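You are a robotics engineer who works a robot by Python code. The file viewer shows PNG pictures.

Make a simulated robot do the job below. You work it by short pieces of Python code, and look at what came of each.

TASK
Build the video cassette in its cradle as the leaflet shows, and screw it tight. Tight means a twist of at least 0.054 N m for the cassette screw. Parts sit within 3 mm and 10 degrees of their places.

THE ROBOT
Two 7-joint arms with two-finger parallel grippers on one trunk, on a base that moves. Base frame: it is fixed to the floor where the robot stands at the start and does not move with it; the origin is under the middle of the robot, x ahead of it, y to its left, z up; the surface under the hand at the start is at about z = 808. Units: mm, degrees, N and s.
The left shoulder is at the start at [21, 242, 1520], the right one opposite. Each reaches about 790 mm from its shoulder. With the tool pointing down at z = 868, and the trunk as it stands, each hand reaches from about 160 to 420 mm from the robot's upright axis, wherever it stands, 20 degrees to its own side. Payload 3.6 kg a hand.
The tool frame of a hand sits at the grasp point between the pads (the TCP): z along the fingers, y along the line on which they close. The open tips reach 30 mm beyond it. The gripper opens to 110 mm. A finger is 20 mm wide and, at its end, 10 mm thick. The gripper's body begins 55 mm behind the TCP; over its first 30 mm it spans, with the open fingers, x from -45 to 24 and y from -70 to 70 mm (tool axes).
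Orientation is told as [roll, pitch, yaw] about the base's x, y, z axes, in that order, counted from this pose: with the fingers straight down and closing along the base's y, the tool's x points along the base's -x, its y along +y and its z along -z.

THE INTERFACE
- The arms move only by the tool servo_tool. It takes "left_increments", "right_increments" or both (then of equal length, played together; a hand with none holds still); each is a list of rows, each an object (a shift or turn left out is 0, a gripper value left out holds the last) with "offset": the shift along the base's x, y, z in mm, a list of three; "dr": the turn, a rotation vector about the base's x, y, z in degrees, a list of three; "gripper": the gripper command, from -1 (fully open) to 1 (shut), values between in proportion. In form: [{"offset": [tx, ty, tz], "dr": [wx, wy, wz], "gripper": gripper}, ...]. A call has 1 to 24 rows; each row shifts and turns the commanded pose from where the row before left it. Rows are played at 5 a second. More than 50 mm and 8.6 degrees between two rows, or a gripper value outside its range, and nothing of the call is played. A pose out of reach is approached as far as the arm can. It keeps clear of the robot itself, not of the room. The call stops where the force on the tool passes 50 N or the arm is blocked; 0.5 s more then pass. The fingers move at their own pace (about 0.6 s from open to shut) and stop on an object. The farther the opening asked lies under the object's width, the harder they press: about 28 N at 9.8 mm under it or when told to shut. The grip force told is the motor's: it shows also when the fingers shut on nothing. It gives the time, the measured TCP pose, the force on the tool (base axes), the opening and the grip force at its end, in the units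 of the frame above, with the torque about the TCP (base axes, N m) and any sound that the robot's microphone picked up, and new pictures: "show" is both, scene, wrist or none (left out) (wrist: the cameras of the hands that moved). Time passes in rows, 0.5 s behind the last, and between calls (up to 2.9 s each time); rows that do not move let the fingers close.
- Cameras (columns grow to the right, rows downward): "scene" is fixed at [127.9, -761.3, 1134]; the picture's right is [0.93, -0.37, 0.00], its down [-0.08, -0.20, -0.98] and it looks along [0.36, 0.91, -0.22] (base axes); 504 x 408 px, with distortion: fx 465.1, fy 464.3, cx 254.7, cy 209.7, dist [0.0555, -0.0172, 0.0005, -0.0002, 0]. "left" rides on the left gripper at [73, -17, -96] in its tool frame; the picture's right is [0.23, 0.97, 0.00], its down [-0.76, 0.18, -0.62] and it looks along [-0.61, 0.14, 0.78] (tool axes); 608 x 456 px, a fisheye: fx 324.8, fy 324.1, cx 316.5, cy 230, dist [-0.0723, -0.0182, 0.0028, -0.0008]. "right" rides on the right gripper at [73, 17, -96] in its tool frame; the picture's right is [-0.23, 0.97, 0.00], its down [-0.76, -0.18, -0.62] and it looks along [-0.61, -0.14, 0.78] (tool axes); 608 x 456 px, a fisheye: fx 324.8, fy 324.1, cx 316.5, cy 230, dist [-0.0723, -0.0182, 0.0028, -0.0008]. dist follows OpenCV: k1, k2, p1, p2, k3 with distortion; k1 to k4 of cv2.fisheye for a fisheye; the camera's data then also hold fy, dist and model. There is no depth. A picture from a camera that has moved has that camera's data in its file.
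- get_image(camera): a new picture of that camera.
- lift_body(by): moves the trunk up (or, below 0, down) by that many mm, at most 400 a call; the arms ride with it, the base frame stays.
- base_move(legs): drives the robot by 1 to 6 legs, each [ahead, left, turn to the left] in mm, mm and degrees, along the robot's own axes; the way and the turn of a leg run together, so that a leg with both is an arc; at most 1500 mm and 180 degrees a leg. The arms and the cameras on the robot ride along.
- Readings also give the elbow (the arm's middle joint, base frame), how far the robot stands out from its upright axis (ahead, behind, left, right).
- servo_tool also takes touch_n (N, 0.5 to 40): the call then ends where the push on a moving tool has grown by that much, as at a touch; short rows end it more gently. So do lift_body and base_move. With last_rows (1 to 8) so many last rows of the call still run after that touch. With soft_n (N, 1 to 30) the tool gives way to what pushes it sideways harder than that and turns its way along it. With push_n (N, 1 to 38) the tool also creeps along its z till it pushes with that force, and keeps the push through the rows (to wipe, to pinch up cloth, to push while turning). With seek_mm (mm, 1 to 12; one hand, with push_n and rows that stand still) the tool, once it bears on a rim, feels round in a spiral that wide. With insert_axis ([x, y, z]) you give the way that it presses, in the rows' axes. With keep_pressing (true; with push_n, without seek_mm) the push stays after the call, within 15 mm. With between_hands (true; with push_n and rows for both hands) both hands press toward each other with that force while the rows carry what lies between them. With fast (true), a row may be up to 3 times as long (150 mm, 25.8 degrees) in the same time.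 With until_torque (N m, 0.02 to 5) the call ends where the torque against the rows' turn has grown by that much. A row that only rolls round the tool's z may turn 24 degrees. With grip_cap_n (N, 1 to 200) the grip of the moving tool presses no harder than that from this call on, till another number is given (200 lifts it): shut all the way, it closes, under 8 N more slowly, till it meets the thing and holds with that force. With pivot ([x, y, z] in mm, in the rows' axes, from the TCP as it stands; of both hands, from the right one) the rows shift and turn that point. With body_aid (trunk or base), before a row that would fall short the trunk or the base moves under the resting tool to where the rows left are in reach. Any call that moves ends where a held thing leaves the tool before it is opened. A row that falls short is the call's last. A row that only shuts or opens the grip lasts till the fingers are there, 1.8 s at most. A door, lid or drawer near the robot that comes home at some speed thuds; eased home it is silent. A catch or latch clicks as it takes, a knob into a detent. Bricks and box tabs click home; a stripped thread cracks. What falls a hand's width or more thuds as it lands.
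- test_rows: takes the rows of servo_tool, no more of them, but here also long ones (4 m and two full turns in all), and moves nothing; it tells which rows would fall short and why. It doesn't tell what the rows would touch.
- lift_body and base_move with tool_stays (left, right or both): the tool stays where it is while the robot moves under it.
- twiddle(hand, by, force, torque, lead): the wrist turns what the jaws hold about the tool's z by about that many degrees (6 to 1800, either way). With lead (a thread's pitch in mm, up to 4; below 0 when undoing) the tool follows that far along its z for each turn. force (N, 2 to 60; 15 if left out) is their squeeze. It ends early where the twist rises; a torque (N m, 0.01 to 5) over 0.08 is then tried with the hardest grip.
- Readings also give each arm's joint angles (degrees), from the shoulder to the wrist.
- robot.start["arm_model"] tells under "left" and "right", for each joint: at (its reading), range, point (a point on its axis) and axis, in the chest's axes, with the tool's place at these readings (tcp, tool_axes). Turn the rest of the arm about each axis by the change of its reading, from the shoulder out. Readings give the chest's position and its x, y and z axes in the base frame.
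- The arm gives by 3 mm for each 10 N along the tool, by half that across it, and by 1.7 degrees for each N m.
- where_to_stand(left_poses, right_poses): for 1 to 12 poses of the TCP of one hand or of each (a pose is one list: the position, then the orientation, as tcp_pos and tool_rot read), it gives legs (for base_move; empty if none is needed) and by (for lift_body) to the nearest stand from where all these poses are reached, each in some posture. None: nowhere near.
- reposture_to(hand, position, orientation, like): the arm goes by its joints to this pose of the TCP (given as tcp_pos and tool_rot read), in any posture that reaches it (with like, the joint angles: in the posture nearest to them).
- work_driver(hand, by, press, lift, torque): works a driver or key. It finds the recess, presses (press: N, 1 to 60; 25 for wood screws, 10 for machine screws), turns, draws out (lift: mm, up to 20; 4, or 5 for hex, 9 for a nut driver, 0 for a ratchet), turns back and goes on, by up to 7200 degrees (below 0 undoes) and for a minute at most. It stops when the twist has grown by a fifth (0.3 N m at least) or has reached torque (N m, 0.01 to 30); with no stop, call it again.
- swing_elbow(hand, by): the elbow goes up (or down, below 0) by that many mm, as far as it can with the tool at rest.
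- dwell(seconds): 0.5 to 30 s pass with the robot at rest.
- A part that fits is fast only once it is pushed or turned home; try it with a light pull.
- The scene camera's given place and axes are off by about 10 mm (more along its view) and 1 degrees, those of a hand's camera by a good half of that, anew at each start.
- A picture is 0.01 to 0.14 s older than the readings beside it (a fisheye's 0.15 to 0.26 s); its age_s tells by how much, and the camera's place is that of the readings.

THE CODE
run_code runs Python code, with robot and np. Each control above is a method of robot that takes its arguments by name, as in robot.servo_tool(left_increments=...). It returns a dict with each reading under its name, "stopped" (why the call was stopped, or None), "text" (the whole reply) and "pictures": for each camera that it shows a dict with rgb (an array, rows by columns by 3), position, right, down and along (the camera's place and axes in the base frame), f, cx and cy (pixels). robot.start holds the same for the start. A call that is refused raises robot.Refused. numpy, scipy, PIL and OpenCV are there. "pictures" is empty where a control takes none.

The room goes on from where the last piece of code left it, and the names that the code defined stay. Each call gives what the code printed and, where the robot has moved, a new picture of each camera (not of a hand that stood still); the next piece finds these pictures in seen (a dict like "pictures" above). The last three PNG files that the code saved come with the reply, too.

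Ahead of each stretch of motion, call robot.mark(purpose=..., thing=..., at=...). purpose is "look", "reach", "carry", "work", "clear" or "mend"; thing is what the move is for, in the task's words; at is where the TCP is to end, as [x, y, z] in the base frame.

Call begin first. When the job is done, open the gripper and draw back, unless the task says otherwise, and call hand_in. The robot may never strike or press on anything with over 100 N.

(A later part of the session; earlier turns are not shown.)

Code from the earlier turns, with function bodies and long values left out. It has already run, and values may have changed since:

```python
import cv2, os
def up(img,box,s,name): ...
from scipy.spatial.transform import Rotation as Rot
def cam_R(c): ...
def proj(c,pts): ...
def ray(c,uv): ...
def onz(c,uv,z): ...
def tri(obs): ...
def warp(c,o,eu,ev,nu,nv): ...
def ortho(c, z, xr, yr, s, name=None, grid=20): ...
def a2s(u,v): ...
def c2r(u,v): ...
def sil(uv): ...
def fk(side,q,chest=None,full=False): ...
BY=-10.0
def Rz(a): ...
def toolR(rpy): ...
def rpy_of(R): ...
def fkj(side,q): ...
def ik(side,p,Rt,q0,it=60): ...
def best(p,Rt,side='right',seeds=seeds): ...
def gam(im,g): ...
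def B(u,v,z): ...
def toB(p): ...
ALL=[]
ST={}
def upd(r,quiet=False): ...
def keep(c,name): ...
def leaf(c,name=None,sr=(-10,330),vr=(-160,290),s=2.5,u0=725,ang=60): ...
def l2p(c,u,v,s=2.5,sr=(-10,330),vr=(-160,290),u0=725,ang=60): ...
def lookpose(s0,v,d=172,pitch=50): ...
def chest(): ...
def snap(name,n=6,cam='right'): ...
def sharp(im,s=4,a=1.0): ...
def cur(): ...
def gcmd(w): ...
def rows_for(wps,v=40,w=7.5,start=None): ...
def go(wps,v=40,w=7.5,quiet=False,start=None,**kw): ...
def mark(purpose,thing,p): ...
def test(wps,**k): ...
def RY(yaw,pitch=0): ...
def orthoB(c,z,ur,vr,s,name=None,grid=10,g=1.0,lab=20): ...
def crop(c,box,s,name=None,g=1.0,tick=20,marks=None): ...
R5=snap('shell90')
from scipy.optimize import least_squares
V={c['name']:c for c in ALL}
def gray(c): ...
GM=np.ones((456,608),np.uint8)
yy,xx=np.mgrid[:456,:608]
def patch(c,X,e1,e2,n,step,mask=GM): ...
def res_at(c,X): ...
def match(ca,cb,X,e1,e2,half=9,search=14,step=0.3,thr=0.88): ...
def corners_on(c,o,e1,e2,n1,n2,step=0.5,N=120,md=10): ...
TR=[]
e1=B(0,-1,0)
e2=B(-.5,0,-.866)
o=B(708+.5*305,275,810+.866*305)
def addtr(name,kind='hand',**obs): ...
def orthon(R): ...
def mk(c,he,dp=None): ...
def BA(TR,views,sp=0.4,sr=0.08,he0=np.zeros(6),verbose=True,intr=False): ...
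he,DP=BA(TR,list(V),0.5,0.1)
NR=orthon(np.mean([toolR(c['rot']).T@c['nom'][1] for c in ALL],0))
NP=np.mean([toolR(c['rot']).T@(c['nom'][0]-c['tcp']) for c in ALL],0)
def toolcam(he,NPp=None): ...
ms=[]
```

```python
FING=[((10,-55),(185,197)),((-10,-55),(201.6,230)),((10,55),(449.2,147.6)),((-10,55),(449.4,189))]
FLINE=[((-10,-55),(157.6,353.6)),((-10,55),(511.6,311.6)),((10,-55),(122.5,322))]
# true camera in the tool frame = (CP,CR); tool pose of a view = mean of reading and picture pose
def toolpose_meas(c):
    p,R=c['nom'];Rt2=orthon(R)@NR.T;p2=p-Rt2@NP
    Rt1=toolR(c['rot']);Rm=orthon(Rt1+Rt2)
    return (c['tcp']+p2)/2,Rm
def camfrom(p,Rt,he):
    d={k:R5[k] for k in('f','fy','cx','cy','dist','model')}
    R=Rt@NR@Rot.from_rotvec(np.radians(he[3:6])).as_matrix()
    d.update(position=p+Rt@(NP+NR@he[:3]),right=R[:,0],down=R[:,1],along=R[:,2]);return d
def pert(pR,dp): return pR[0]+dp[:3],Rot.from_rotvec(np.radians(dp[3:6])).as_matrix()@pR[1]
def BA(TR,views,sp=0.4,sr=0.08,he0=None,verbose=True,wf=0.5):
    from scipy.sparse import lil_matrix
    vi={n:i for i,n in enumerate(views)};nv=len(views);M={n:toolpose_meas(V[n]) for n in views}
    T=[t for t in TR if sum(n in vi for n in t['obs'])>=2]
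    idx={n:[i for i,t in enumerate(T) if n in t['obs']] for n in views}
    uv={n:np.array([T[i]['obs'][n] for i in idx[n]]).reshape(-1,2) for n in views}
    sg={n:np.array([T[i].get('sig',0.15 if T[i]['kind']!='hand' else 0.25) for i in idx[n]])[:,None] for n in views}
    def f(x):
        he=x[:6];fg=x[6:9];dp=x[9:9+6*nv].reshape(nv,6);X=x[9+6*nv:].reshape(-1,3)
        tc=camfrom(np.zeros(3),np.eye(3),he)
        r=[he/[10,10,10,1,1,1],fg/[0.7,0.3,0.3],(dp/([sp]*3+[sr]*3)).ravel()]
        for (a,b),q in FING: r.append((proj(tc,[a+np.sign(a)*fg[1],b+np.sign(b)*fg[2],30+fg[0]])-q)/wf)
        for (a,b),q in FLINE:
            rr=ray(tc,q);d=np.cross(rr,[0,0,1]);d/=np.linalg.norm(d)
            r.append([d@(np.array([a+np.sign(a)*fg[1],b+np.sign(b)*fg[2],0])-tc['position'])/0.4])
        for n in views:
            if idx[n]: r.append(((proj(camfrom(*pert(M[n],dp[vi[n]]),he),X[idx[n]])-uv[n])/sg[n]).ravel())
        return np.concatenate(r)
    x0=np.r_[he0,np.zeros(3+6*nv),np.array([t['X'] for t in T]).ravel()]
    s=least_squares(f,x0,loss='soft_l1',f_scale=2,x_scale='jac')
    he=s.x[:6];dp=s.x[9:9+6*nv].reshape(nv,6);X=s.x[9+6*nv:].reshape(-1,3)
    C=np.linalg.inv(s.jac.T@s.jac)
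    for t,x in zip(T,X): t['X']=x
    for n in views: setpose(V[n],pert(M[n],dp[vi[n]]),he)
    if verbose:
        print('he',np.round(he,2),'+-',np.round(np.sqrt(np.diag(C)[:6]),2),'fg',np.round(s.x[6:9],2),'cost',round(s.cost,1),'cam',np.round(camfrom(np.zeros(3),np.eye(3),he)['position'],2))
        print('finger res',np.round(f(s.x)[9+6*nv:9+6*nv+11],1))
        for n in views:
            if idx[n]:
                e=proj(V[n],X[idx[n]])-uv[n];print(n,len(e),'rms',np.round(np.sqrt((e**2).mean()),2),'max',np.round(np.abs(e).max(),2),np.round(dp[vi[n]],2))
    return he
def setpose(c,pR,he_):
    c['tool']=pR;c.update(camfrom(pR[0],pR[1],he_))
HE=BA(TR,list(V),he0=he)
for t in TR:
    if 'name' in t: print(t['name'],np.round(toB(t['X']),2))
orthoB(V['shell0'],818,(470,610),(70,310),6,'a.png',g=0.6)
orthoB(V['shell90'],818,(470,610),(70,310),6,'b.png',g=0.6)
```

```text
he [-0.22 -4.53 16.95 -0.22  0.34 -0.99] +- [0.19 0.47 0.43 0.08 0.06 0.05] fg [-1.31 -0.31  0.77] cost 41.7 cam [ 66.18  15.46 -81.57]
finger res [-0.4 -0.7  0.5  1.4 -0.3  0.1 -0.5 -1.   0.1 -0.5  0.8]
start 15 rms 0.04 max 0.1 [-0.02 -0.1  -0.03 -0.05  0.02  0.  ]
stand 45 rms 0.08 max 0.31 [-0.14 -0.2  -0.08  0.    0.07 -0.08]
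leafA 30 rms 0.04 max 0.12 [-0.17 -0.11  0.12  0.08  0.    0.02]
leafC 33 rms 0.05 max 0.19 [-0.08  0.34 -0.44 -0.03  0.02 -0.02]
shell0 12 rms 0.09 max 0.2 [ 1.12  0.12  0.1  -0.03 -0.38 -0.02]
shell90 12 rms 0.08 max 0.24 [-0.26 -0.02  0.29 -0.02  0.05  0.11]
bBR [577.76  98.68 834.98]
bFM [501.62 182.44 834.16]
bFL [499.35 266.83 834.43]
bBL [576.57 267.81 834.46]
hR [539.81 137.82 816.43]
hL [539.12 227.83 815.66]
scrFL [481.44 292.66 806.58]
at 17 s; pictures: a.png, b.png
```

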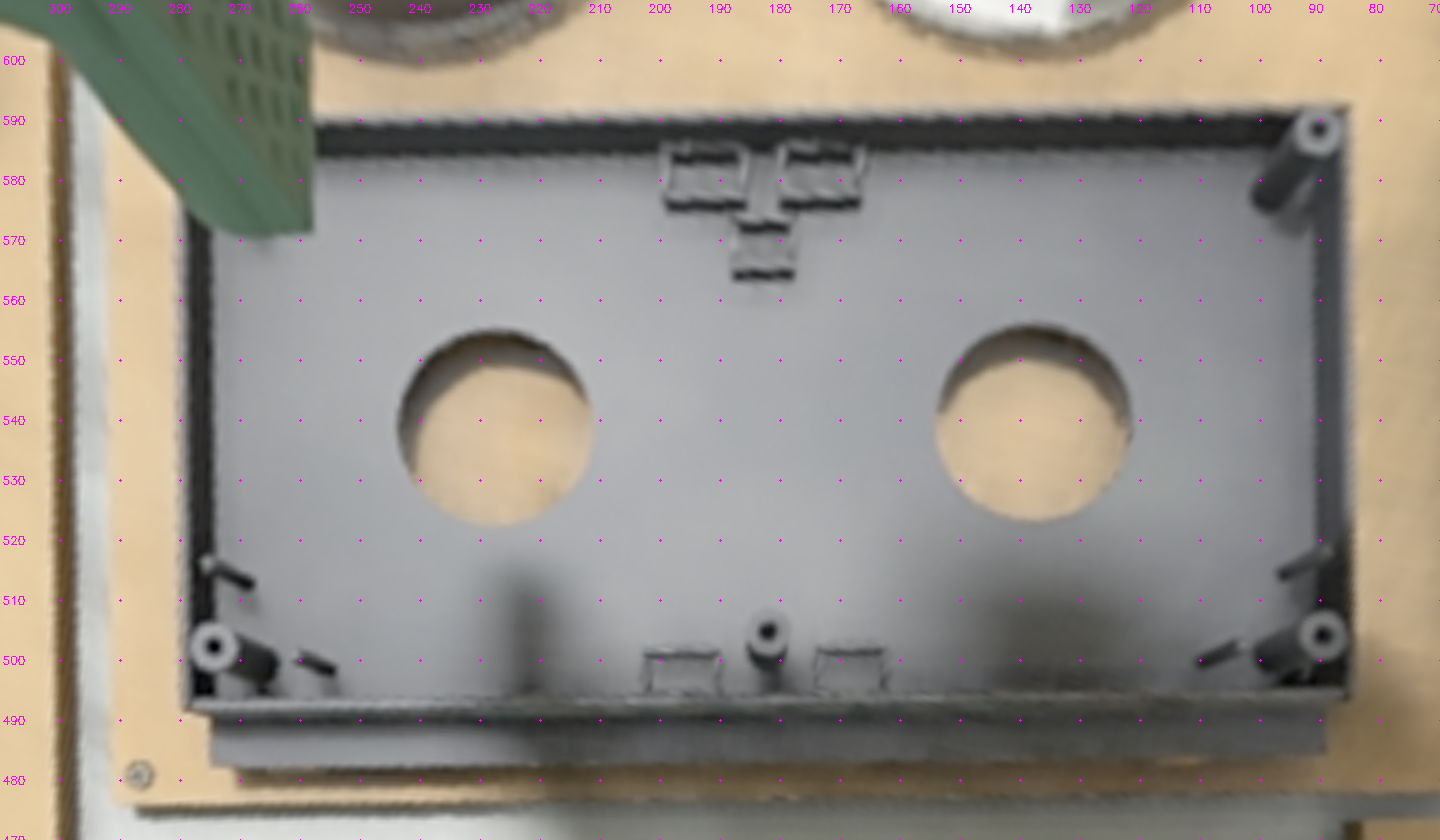

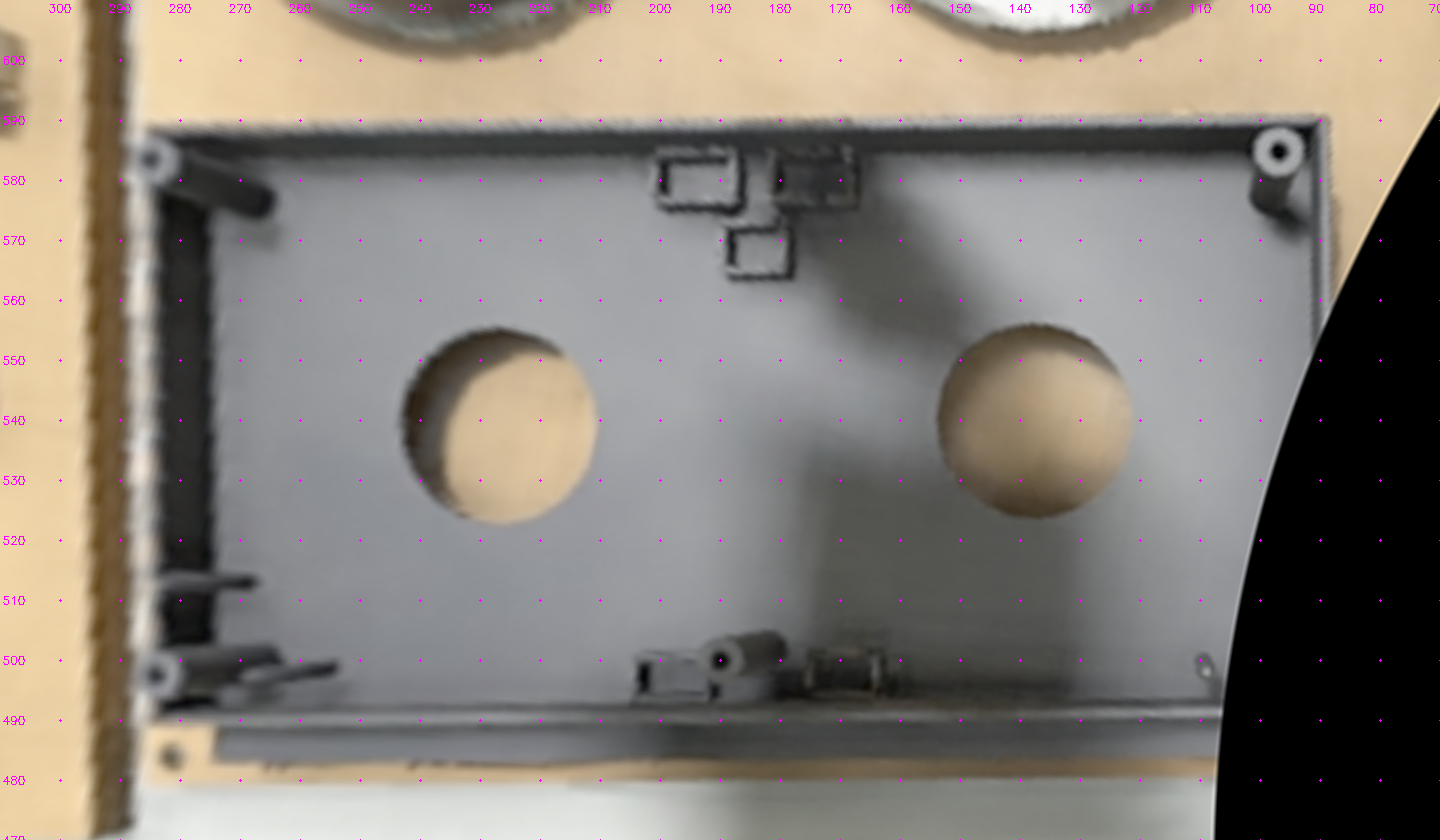

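```python
crop(V['shell90'],(430,170,600,275),8,'a.png',g=0.7,tick=10)
crop(V['shell0'],(135,0,235,50),10,'b.png',g=0.6,tick=10)
crop(V['start'],(485,0,595,95),10,'c.png',g=0.7,tick=10)
```

```text
at 17 s; pictures: a.png, b.png, c.png
```

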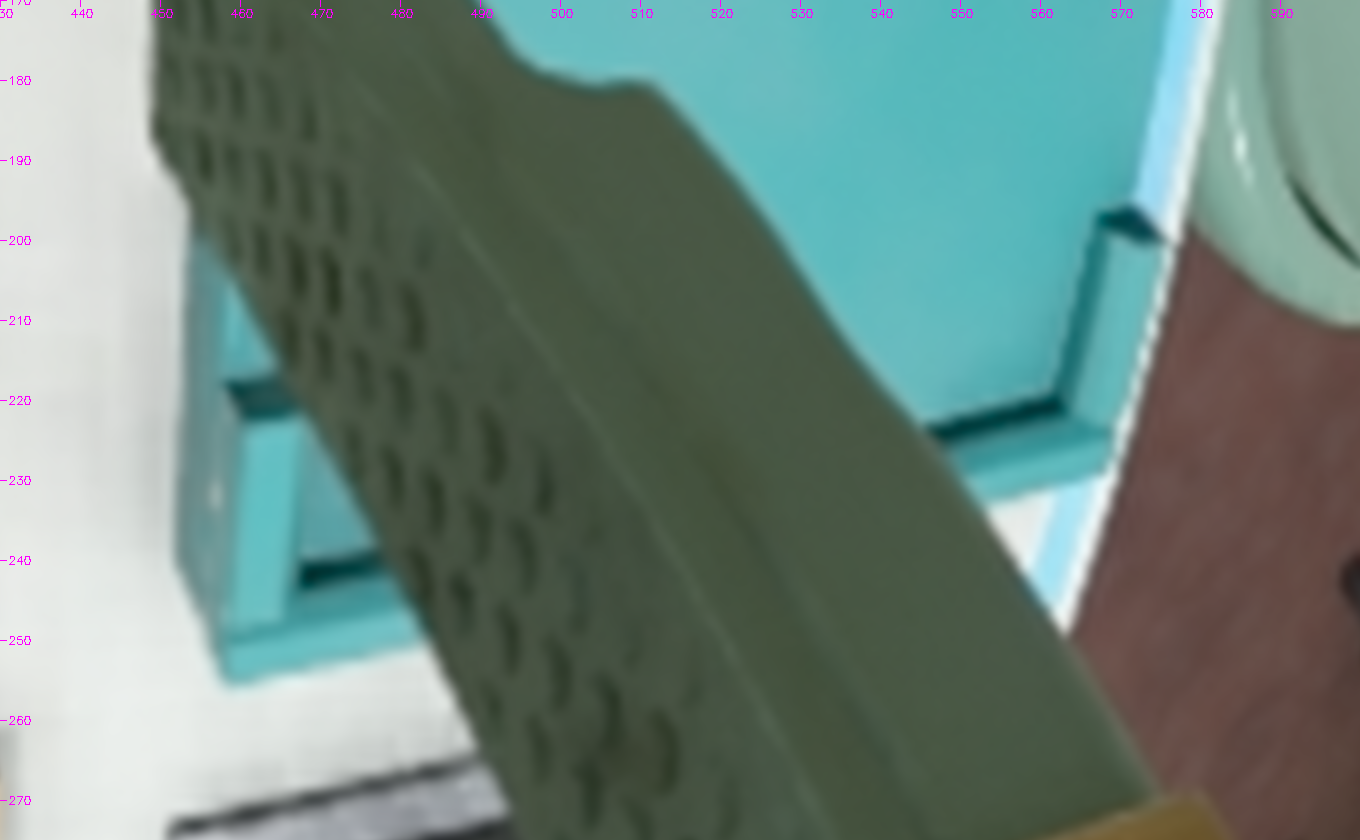

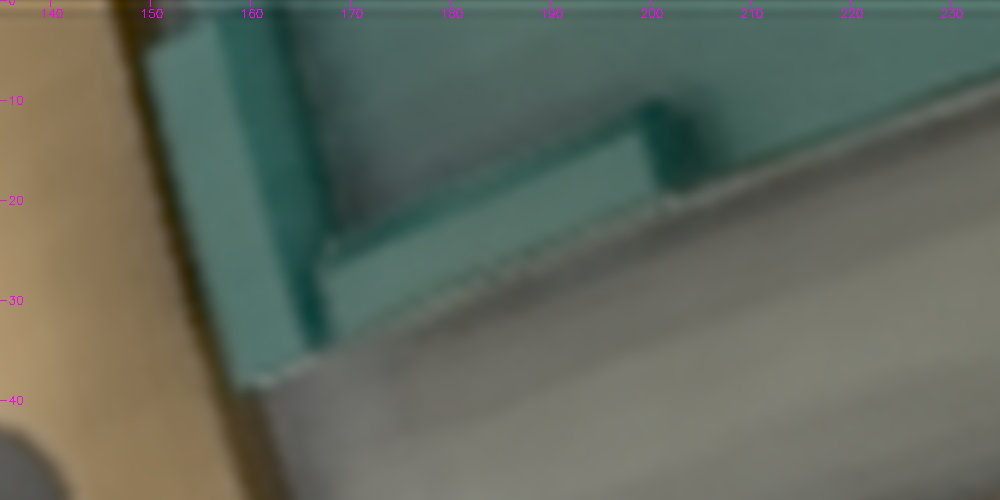

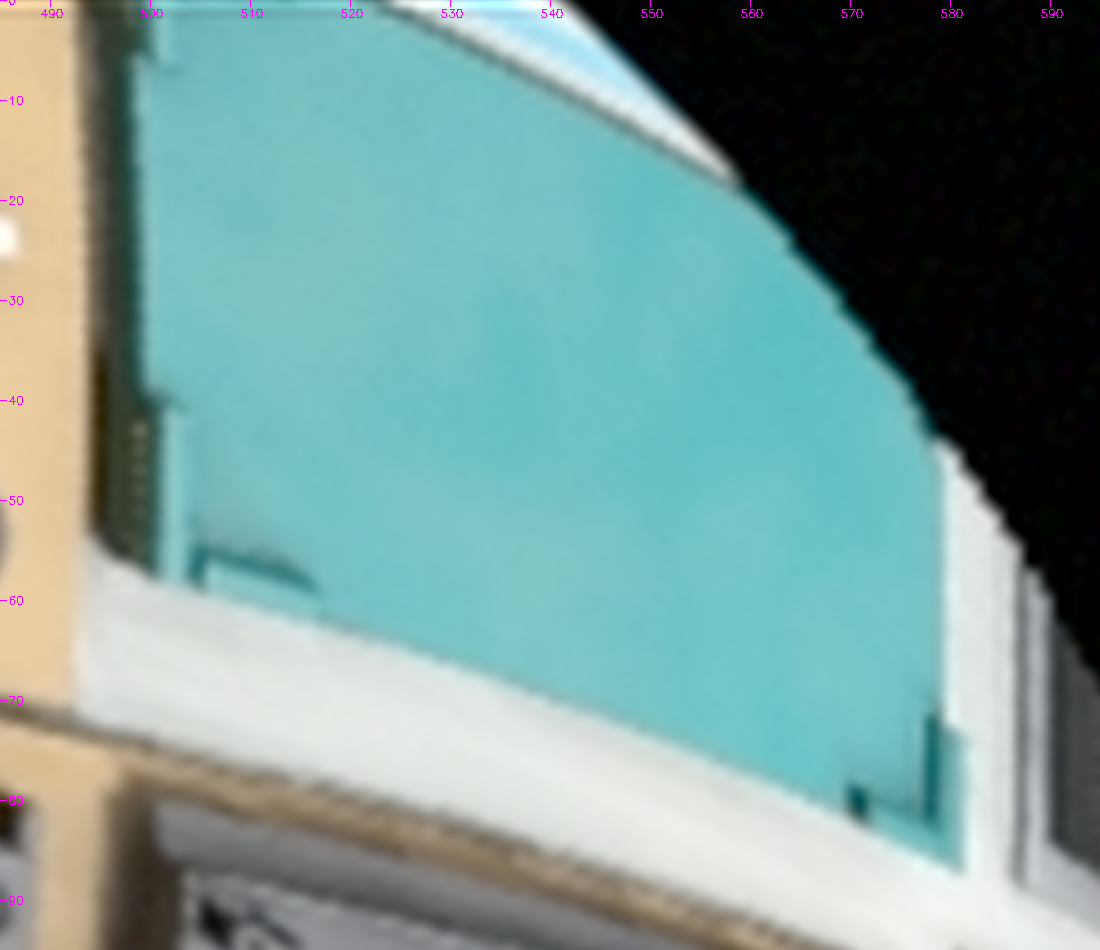

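```python
def T2(**obs):
    X,e=tri([(V[k],v) for k,v in obs.items()]);return np.round(toB(X),2),e
def Z(n,uv,z): return np.round(toB(onz(V[n],uv,z)),2)
print(T2(shell90=(458.3,256),start=(581.2,87.2)),T2(shell0=(159,39),start=(501,57.8)))
for z in (820,823,826): print(z,Z('shell90',(569.4,228.5),z),Z('shell90',(458.3,256),z),Z('shell0',(159,39),z))
for z in (812,815,818): print(z,Z('shell90',(467.5,240.7),z),Z('shell90',(562.2,219.6),z),Z('shell0',(168,24),z))
print('wall end floor',T2(shell90=(457.8,217.6),start=(570,78.5)))
print('table corner',[Z('shell90',(451.7,239.5),z) for z in (798,802,806)])
orthoB(V['shell90'],815,(310,460),(70,310),6,'a.png',g=0.7)
orthoB(V['start'],815,(310,460),(70,310),6,'b.png',g=0.7)
```

```text
(array([445.72, 290.33, 816.48]), [array([-0. , -0.1]), array([0., 0.])]) (array([448.27,  84.72, 817.7 ]), [array([-0.1, -0.4]), array([-0. ,  0.2])])
820 [328.02 285.16 820.  ] [447.18 286.74 820.  ] [448.85  85.86 820.  ]
823 [331.49 282.02 823.  ] [448.45 283.56 823.  ] [449.14  87.4  823.  ]
826 [334.96 278.87 826.  ] [449.73 280.38 826.  ] [449.44  88.94 826.  ]
812 [437.13 280.61 812.  ] [334.44 280.12 812.  ] [440.    91.35 812.  ]
815 [438.52 277.69 815.  ] [337.64 277.21 815.  ] [440.42  92.75 815.  ]
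818 [439.91 274.77 818.  ] [340.84 274.3  818.  ] [440.84  94.15 818.  ]
wall end floor (array([440.53, 270.06, 797.11]), [array([0.6, 1.1]), array([-0.4, -0.1])])
table corner [array([445.52, 289.53, 798.  ]), array([447.05, 285.74, 802.  ]), array([448.59, 281.94, 806.  ])]
at 17 s; pictures: a.png, b.png
```

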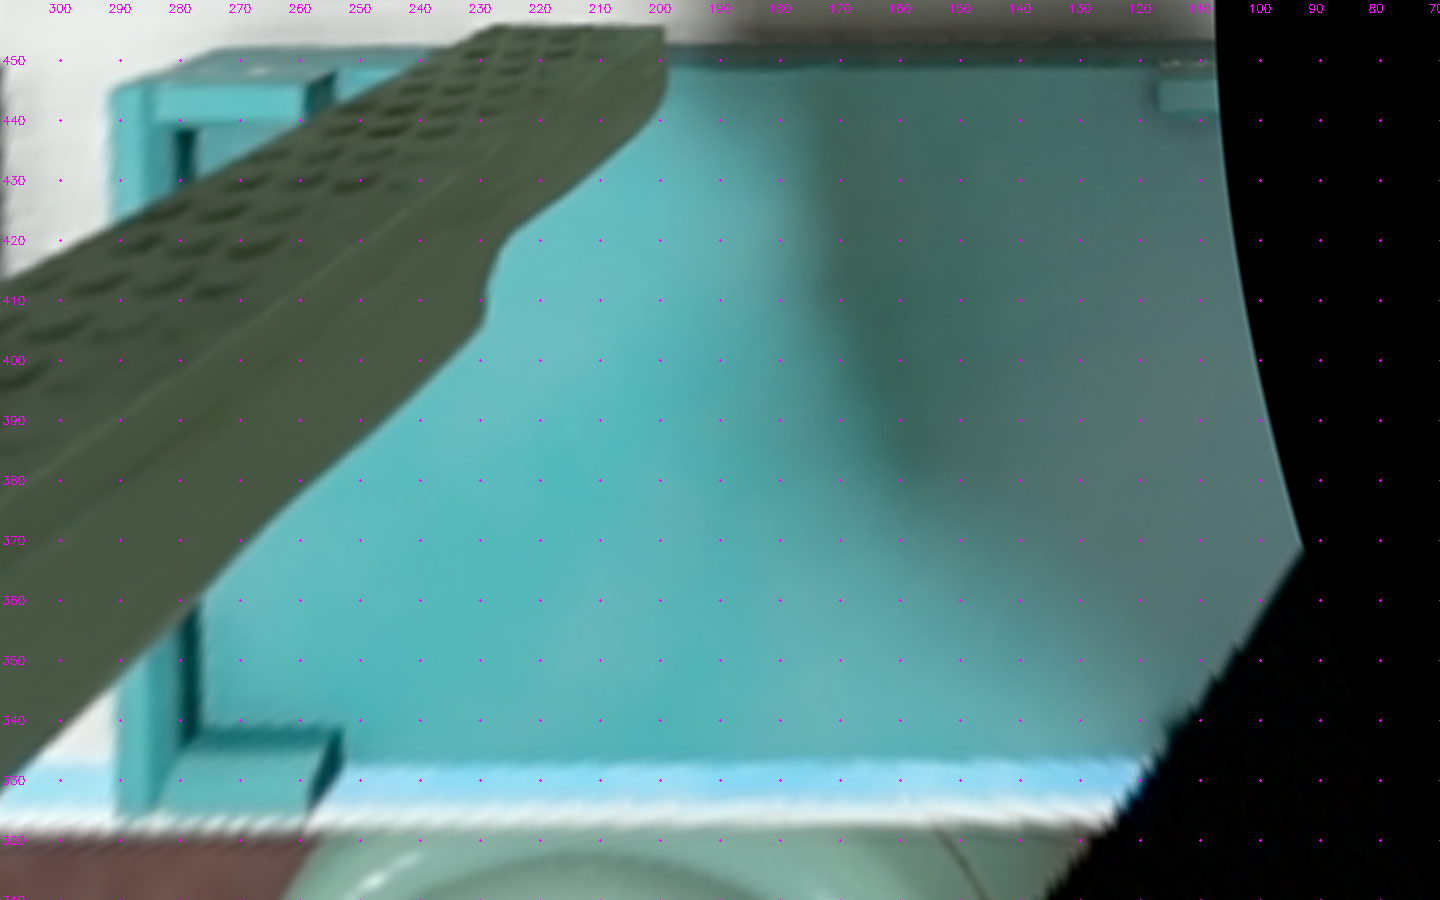

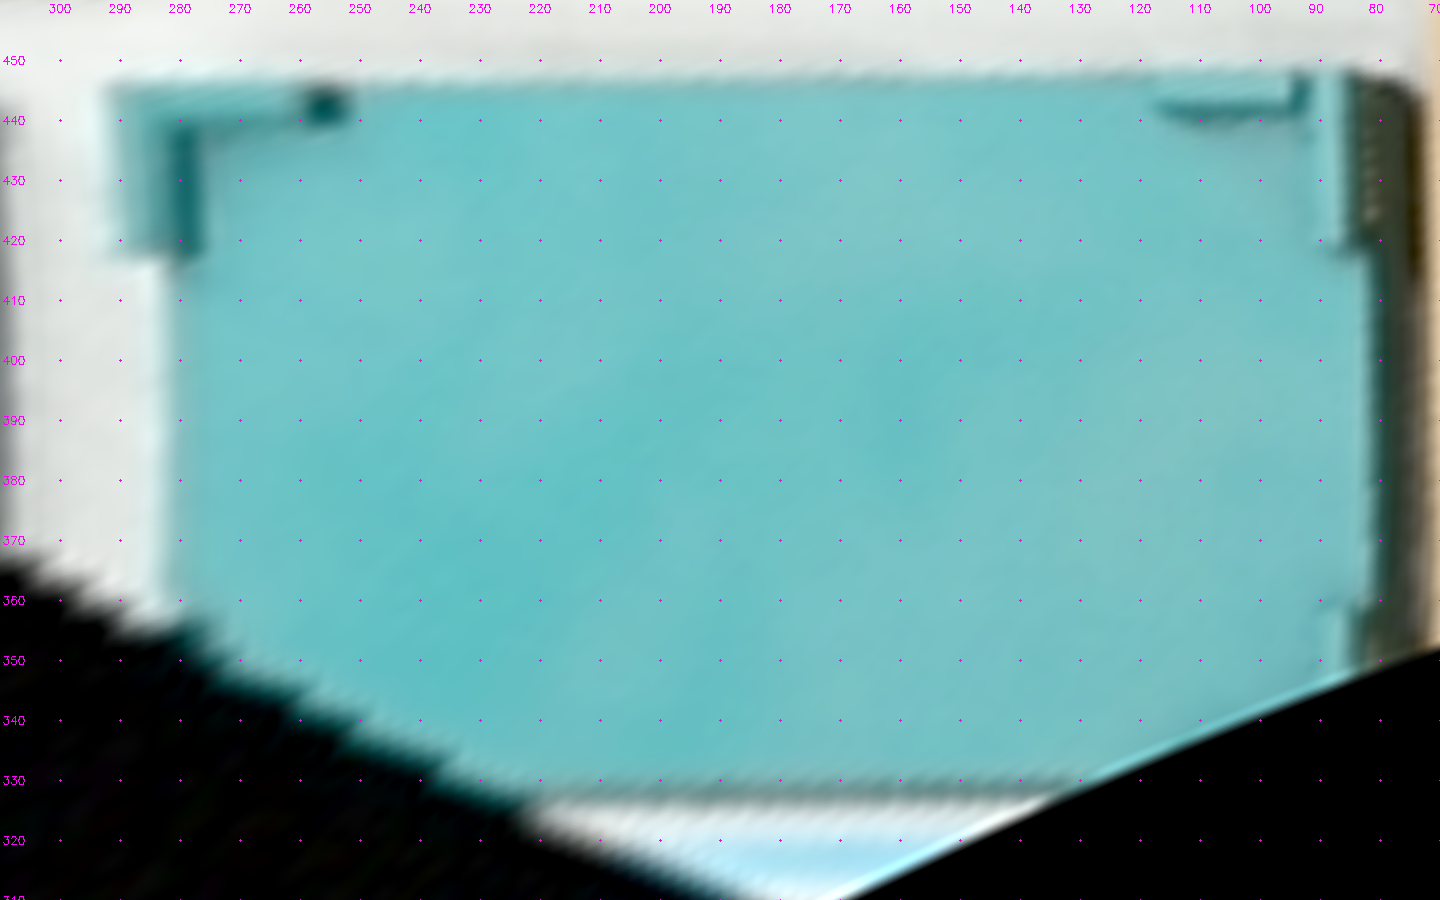

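```python
def poseB(pR): return toB(pR[0]),Rz(-BY)@pR[1]
def show(pR,t=''):
    p,R=pR;print(t,np.round(p,2),np.round(rpy_of(R),2))
est=poseB(V['shell90']['tool']);show(est)
p=np.array([538.6,182.8,850.5])
mark('reach','lower shell',p)
r=go([dict(p=p+[0,0,20],R=RY(90.5)),dict(p=p,v=10)],start=est)
c=snap('shellpre');setpose(c,toolpose_meas(c),HE);V['shellpre']=c;show(poseB(c['tool']))
crop(c,(120,40,520,340),3.5,'a.png',g=0.6)
```

```text
[532.04 180.15 900.7 ] [2.000e-02 3.000e-01 8.976e+01]
stop None | t 18.2 | R [538.7 181.9 851.4] [ 0.  -0.2 80.7] F [0.0, -0.8, -0.2] open 110.1 grip 0.1 q [  10.   20.  -17.   81.   53. -101.  -22.]
Traceback (most recent call last):
  File "code26", line 9, in <module>
    c=snap('shellpre');setpose(c,toolpose_meas(c),HE);V['shellpre']=c;show(poseB(c['tool']))
                                 ~~~~~~~~~~~~~^^^
  File "code23", line 6, in toolpose_meas
    p,R=c['nom'];Rt2=orthon(R)@NR.T;p2=p-Rt2@NP
        ~^^^^^^^
KeyError: 'nom'
at 18 s; pictures: scene, right
```

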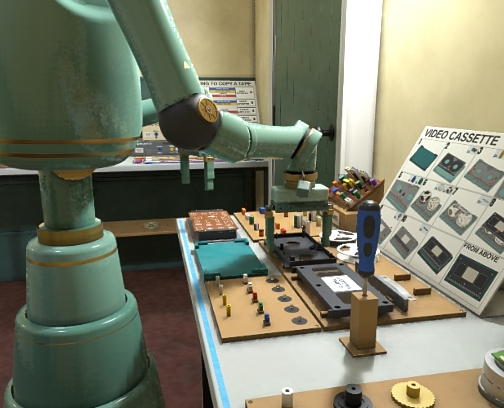

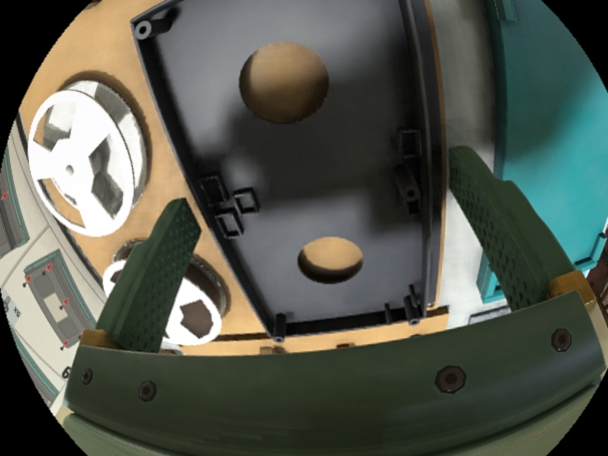

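```python
ALL.pop()
def keep(c,name):
    d=dict(c,name=name,tcp=np.array(ST['right_tcp_pos']),rot=np.array(ST['right_tool_rot']),open=ST['right_opening'],q=np.array(ST['right_joint angles']))
    d['nom']=(np.array(c['position']),cam_R(c).T.copy());setpose(d,toolpose_meas(d),HE);ALL.append(d);V[name]=d;return d
c=snap('shellpre',12);show(poseB(c['tool']))
crop(c,(120,0,340,260),6,'a.png',g=0.5,tick=10)
crop(c,(250,110,470,350),6,'b.png',g=0.5,tick=10)
```

```text
[538.49 182.46 850.66] [ 1.000e-02 -2.100e-01  9.069e+01]
at 18 s; pictures: a.png, b.png
```

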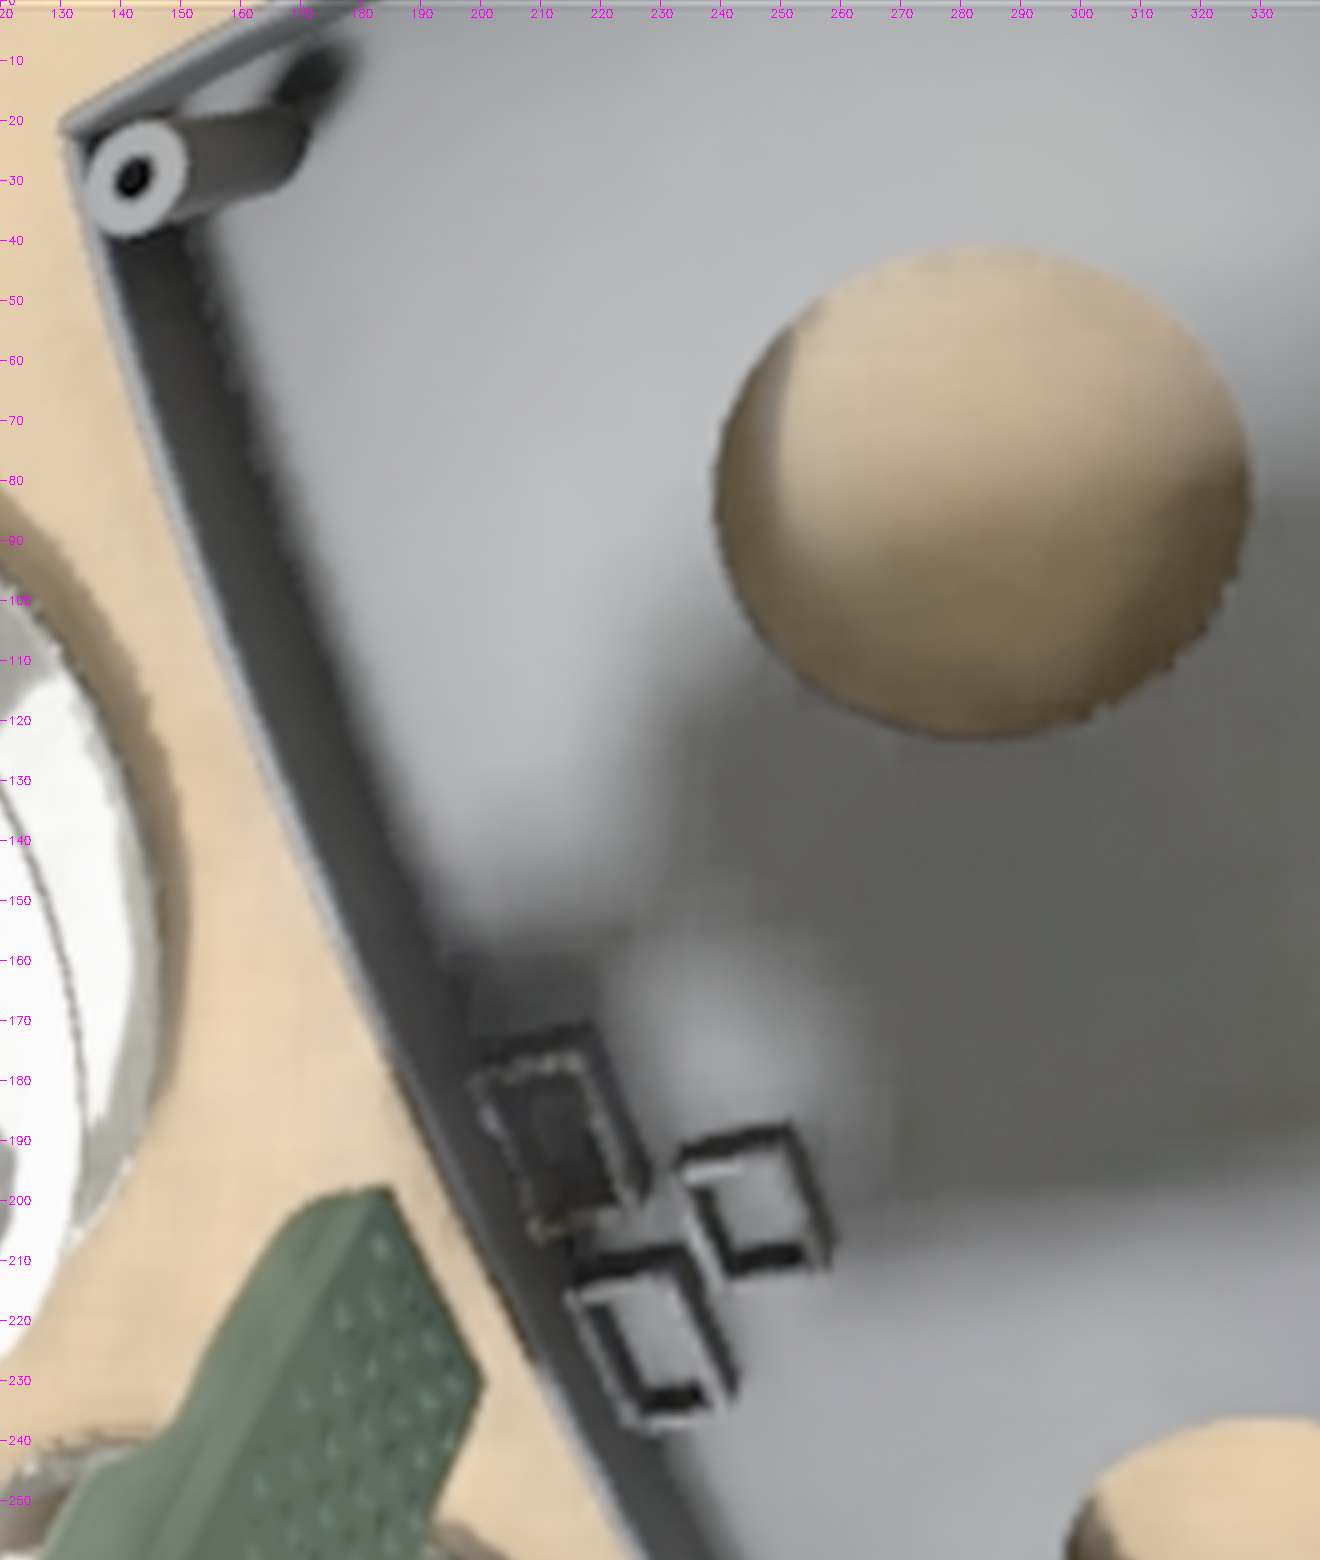

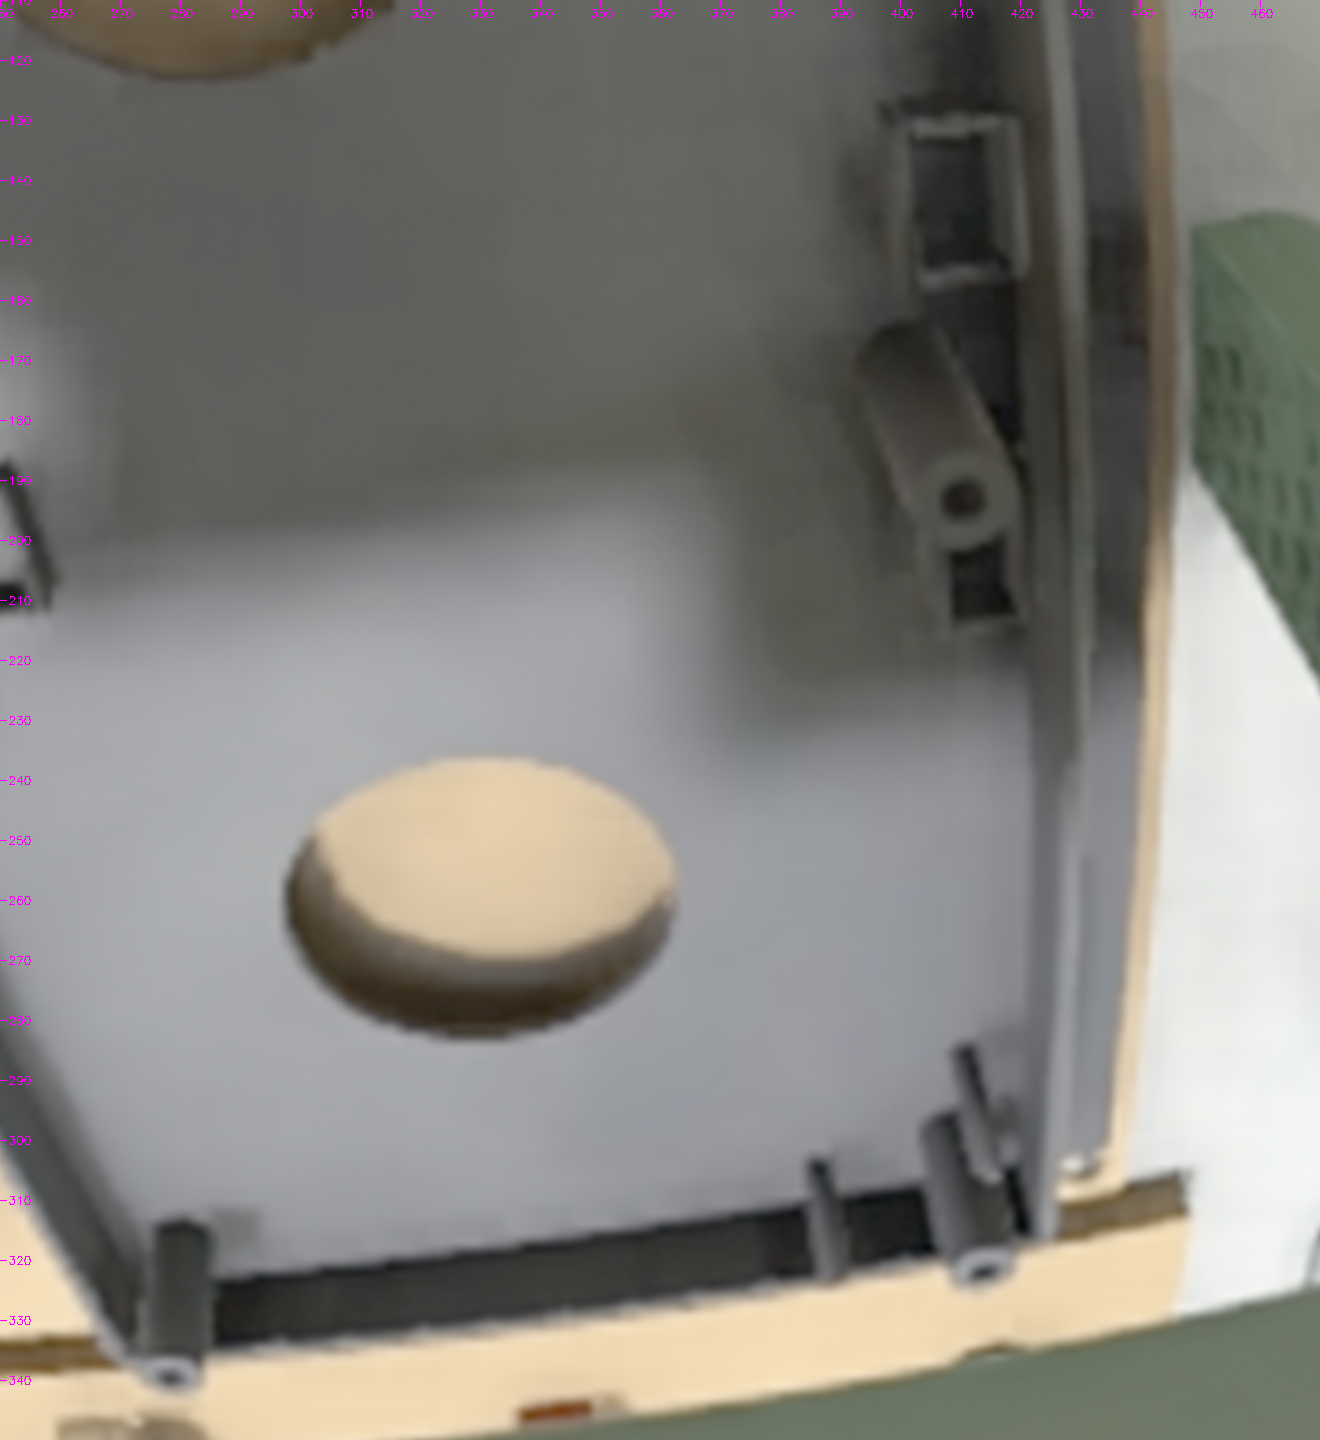

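```python
def tr(name): return [t for t in TR if t.get('name')==name][0]
def fitcircle(c,XB,r,win=1.5,ang=(0,360),chan=None,pol=0,n=72,freer=True):
    # circle in the level plane z=XB[2] (bench frame); returns centre, radius, rms
    f=np.asarray(c.get('f32',c['rgb']),np.float32)
    g=(255*(np.maximum(f,0)/255)**0.8).astype(np.float32)
    X=np.array(XB,float)
    for it in range(3):
        a=np.radians(np.linspace(ang[0],ang[1],n,endpoint=False));d=np.linspace(-win,win,41)
        pts=np.stack([X[0]+(r+d[None])*np.cos(a)[:,None],X[1]+(r+d[None])*np.sin(a)[:,None],np.full((n,41),X[2])],-1)@Rz(BY).T
        m=proj(c,pts).astype(np.float32);pr=cv2.remap(g,m[...,0],m[...,1],cv2.INTER_CUBIC)
        gr=np.gradient(pr,axis=1)
        s=np.linalg.norm(gr,axis=2) if chan is None else (gr@np.array(chan,float))*(pol or 1)
        s=cv2.GaussianBlur(s.astype(np.float32),(5,1),1.0)
        k=np.clip(s.argmax(1),1,39);i=np.arange(n)
        den=s[i,k-1]-2*s[i,k]+s[i,k+1];dk=np.clip(0.5*(s[i,k-1]-s[i,k+1])/np.where(den==0,-1,den),-1,1)
        rr=r+(k+dk-20)*win/20;w=np.clip(s[i,k]/np.percentile(s[i,k],60),0,1)
        P_=np.c_[X[0]+rr*np.cos(a),X[1]+rr*np.sin(a)]
        so=least_squares(lambda x:w*(np.hypot(P_[:,0]-x[0],P_[:,1]-x[1])-(x[2] if freer else r)),[X[0],X[1],r],loss='cauchy',f_scale=0.15)
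        X[:2]=so.x[:2]
        if freer: r=so.x[2]
        win=max(win*0.7,min(win,0.8))
    return X,r,float(np.median(np.abs(so.fun)))
for n,uv in dict(bBR=(142.3,29.3),bFM=(410.5,193),bBL=(278.5,339.7),bFL=(413.8,321.8)).items(): tr(n)['obs']['shellpre']=np.array(uv)
for n in('hR','hL'):
    for vn in('stand','shell0','shell90','shellpre'):
        X,rr,e=fitcircle(V[vn],toB(tr(n)['X']),16.2,2.5);tr(n)['obs'][vn]=proj(V[vn],B(*X));print(n,vn,np.round(X,2),round(rr,2),round(e,2))
addtr('wBR',shellpre=(130.3,20.3),shell90=(171.6,24.2),shell0=(224,210.3))
addtr('pinLF',shellpre=(415,305.8),shell0=(445.8,52))
addtr('pinLS',shellpre=(388.3,322.3),shell0=(467.5,73.5))
HE=BA(TR,list(V),he0=HE)
for t in TR:
    if 'name' in t: print(t['name'],np.round(toB(t['X']),2))
est=poseB(V['shellpre']['tool']);show(est)
```

```text
hR stand [538.38 138.08 816.43] 15.04 0.24
hR shell0 [540.23 137.43 816.43] 16.44 0.1
hR shell90 [540.09 137.9  816.43] 16.42 0.07
hR shellpre [541.4  138.23 816.43] 16.43 0.06
hL stand [539.16 227.52 815.66] 16.42 0.24
hL shell0 [539.55 228.1  815.66] 16.46 0.05
hL shell90 [539.39 228.53 815.66] 16.39 0.09
hL shellpre [540.62 229.22 815.66] 16.5 0.11
he [-0.15 -4.73 17.31 -0.25  0.32 -0.98] +- [0.19 0.43 0.4  0.07 0.06 0.05] fg [-1.15 -0.33  0.67] cost 54.8 cam [ 66.09  15.52 -81.16]
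finger res [-0.5 -0.7  0.4  1.4 -0.4  0.  -0.5 -1.1  0.1 -0.6  0.8]
start 15 rms 0.04 max 0.1 [-0.01 -0.09  0.01 -0.04  0.01  0.  ]
stand 45 rms 0.14 max 0.93 [-0.06 -0.25 -0.07  0.    0.04 -0.06]
leafA 30 rms 0.04 max 0.12 [-0.19 -0.13  0.04  0.08  0.01  0.02]
leafC 33 rms 0.05 max 0.19 [ 0.03  0.35 -0.55 -0.03  0.01 -0.01]
shell0 15 rms 0.1 max 0.34 [ 1.51  0.14  0.03 -0.01 -0.4  -0.02]
shell90 13 rms 0.14 max 0.46 [ 0.07 -0.01  0.37 -0.02  0.02  0.06]
shellpre 9 rms 0.1 max 0.29 [-0.78  0.    0.12 -0.04  0.01  0.01]
bBR [578.07  98.88 834.74]
bFM [502.06 182.56 834.22]
bFL [499.87 266.78 834.46]
bBL [576.88 267.85 834.44]
hR [540.32 137.97 817.43]
hL [539.63 227.8  816.82]
scrFL [482.04 292.58 806.66]
wBR [586.21  90.92 827.87]
pinLF [499.01 255.57 831.59]
pinLS [513.79 269.82 829.86]
 [537.72 182.33 850.78] [ 2.00e-02 -1.70e-01  9.07e+01]
at 18 s; pictures: none, as the robot has not moved
```

```python
p=est[0]+[0.8,0,0]
r=go([dict(p=p,g=gcmd(80)),dict(n=2)],start=est)
print(ST['right_opening'],ST['right_finger_force'])
if 88<ST['right_opening']<98:
    pc=np.array([390.2,186.0,862.])
    mark('carry','lower shell',pc)
    r=go([dict(p=p+[0,0,8],v=8),dict(p=p+[-12,0,32]),dict(p=pc+[25,0,20],R=RY(90.7)),dict(p=pc,v=20)],start=(p,est[1]))
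    c=snap('shellcarry',10);show(poseB(c['tool']))
    crop(c,(100,0,520,360),3.5,'a.png',g=0.6)
```

```text
stop None | t 19.1 | R [539.2 181.9 851.8] [ 0.1 -0.2 80.7] F [-0.5, 0.0, 0.7] open 94.0 grip 28.1 q [  10.   20.  -17.   81.   53. -101.  -22.]
94.0 28.1
stop None | t 21.1 | R [390.7 186.3 861.5] [ 0.  -0.2 80.7] F [-0.2, 0.5, -1.4] open 94.0 grip 28.2 q [ -13.   19.  -20.  108.   46. -106.   -8.]
 [391.27 187.17 860.86] [-1.00e-02 -2.40e-01  9.07e+01]
at 21 s; pictures: scene, right, a.png
```

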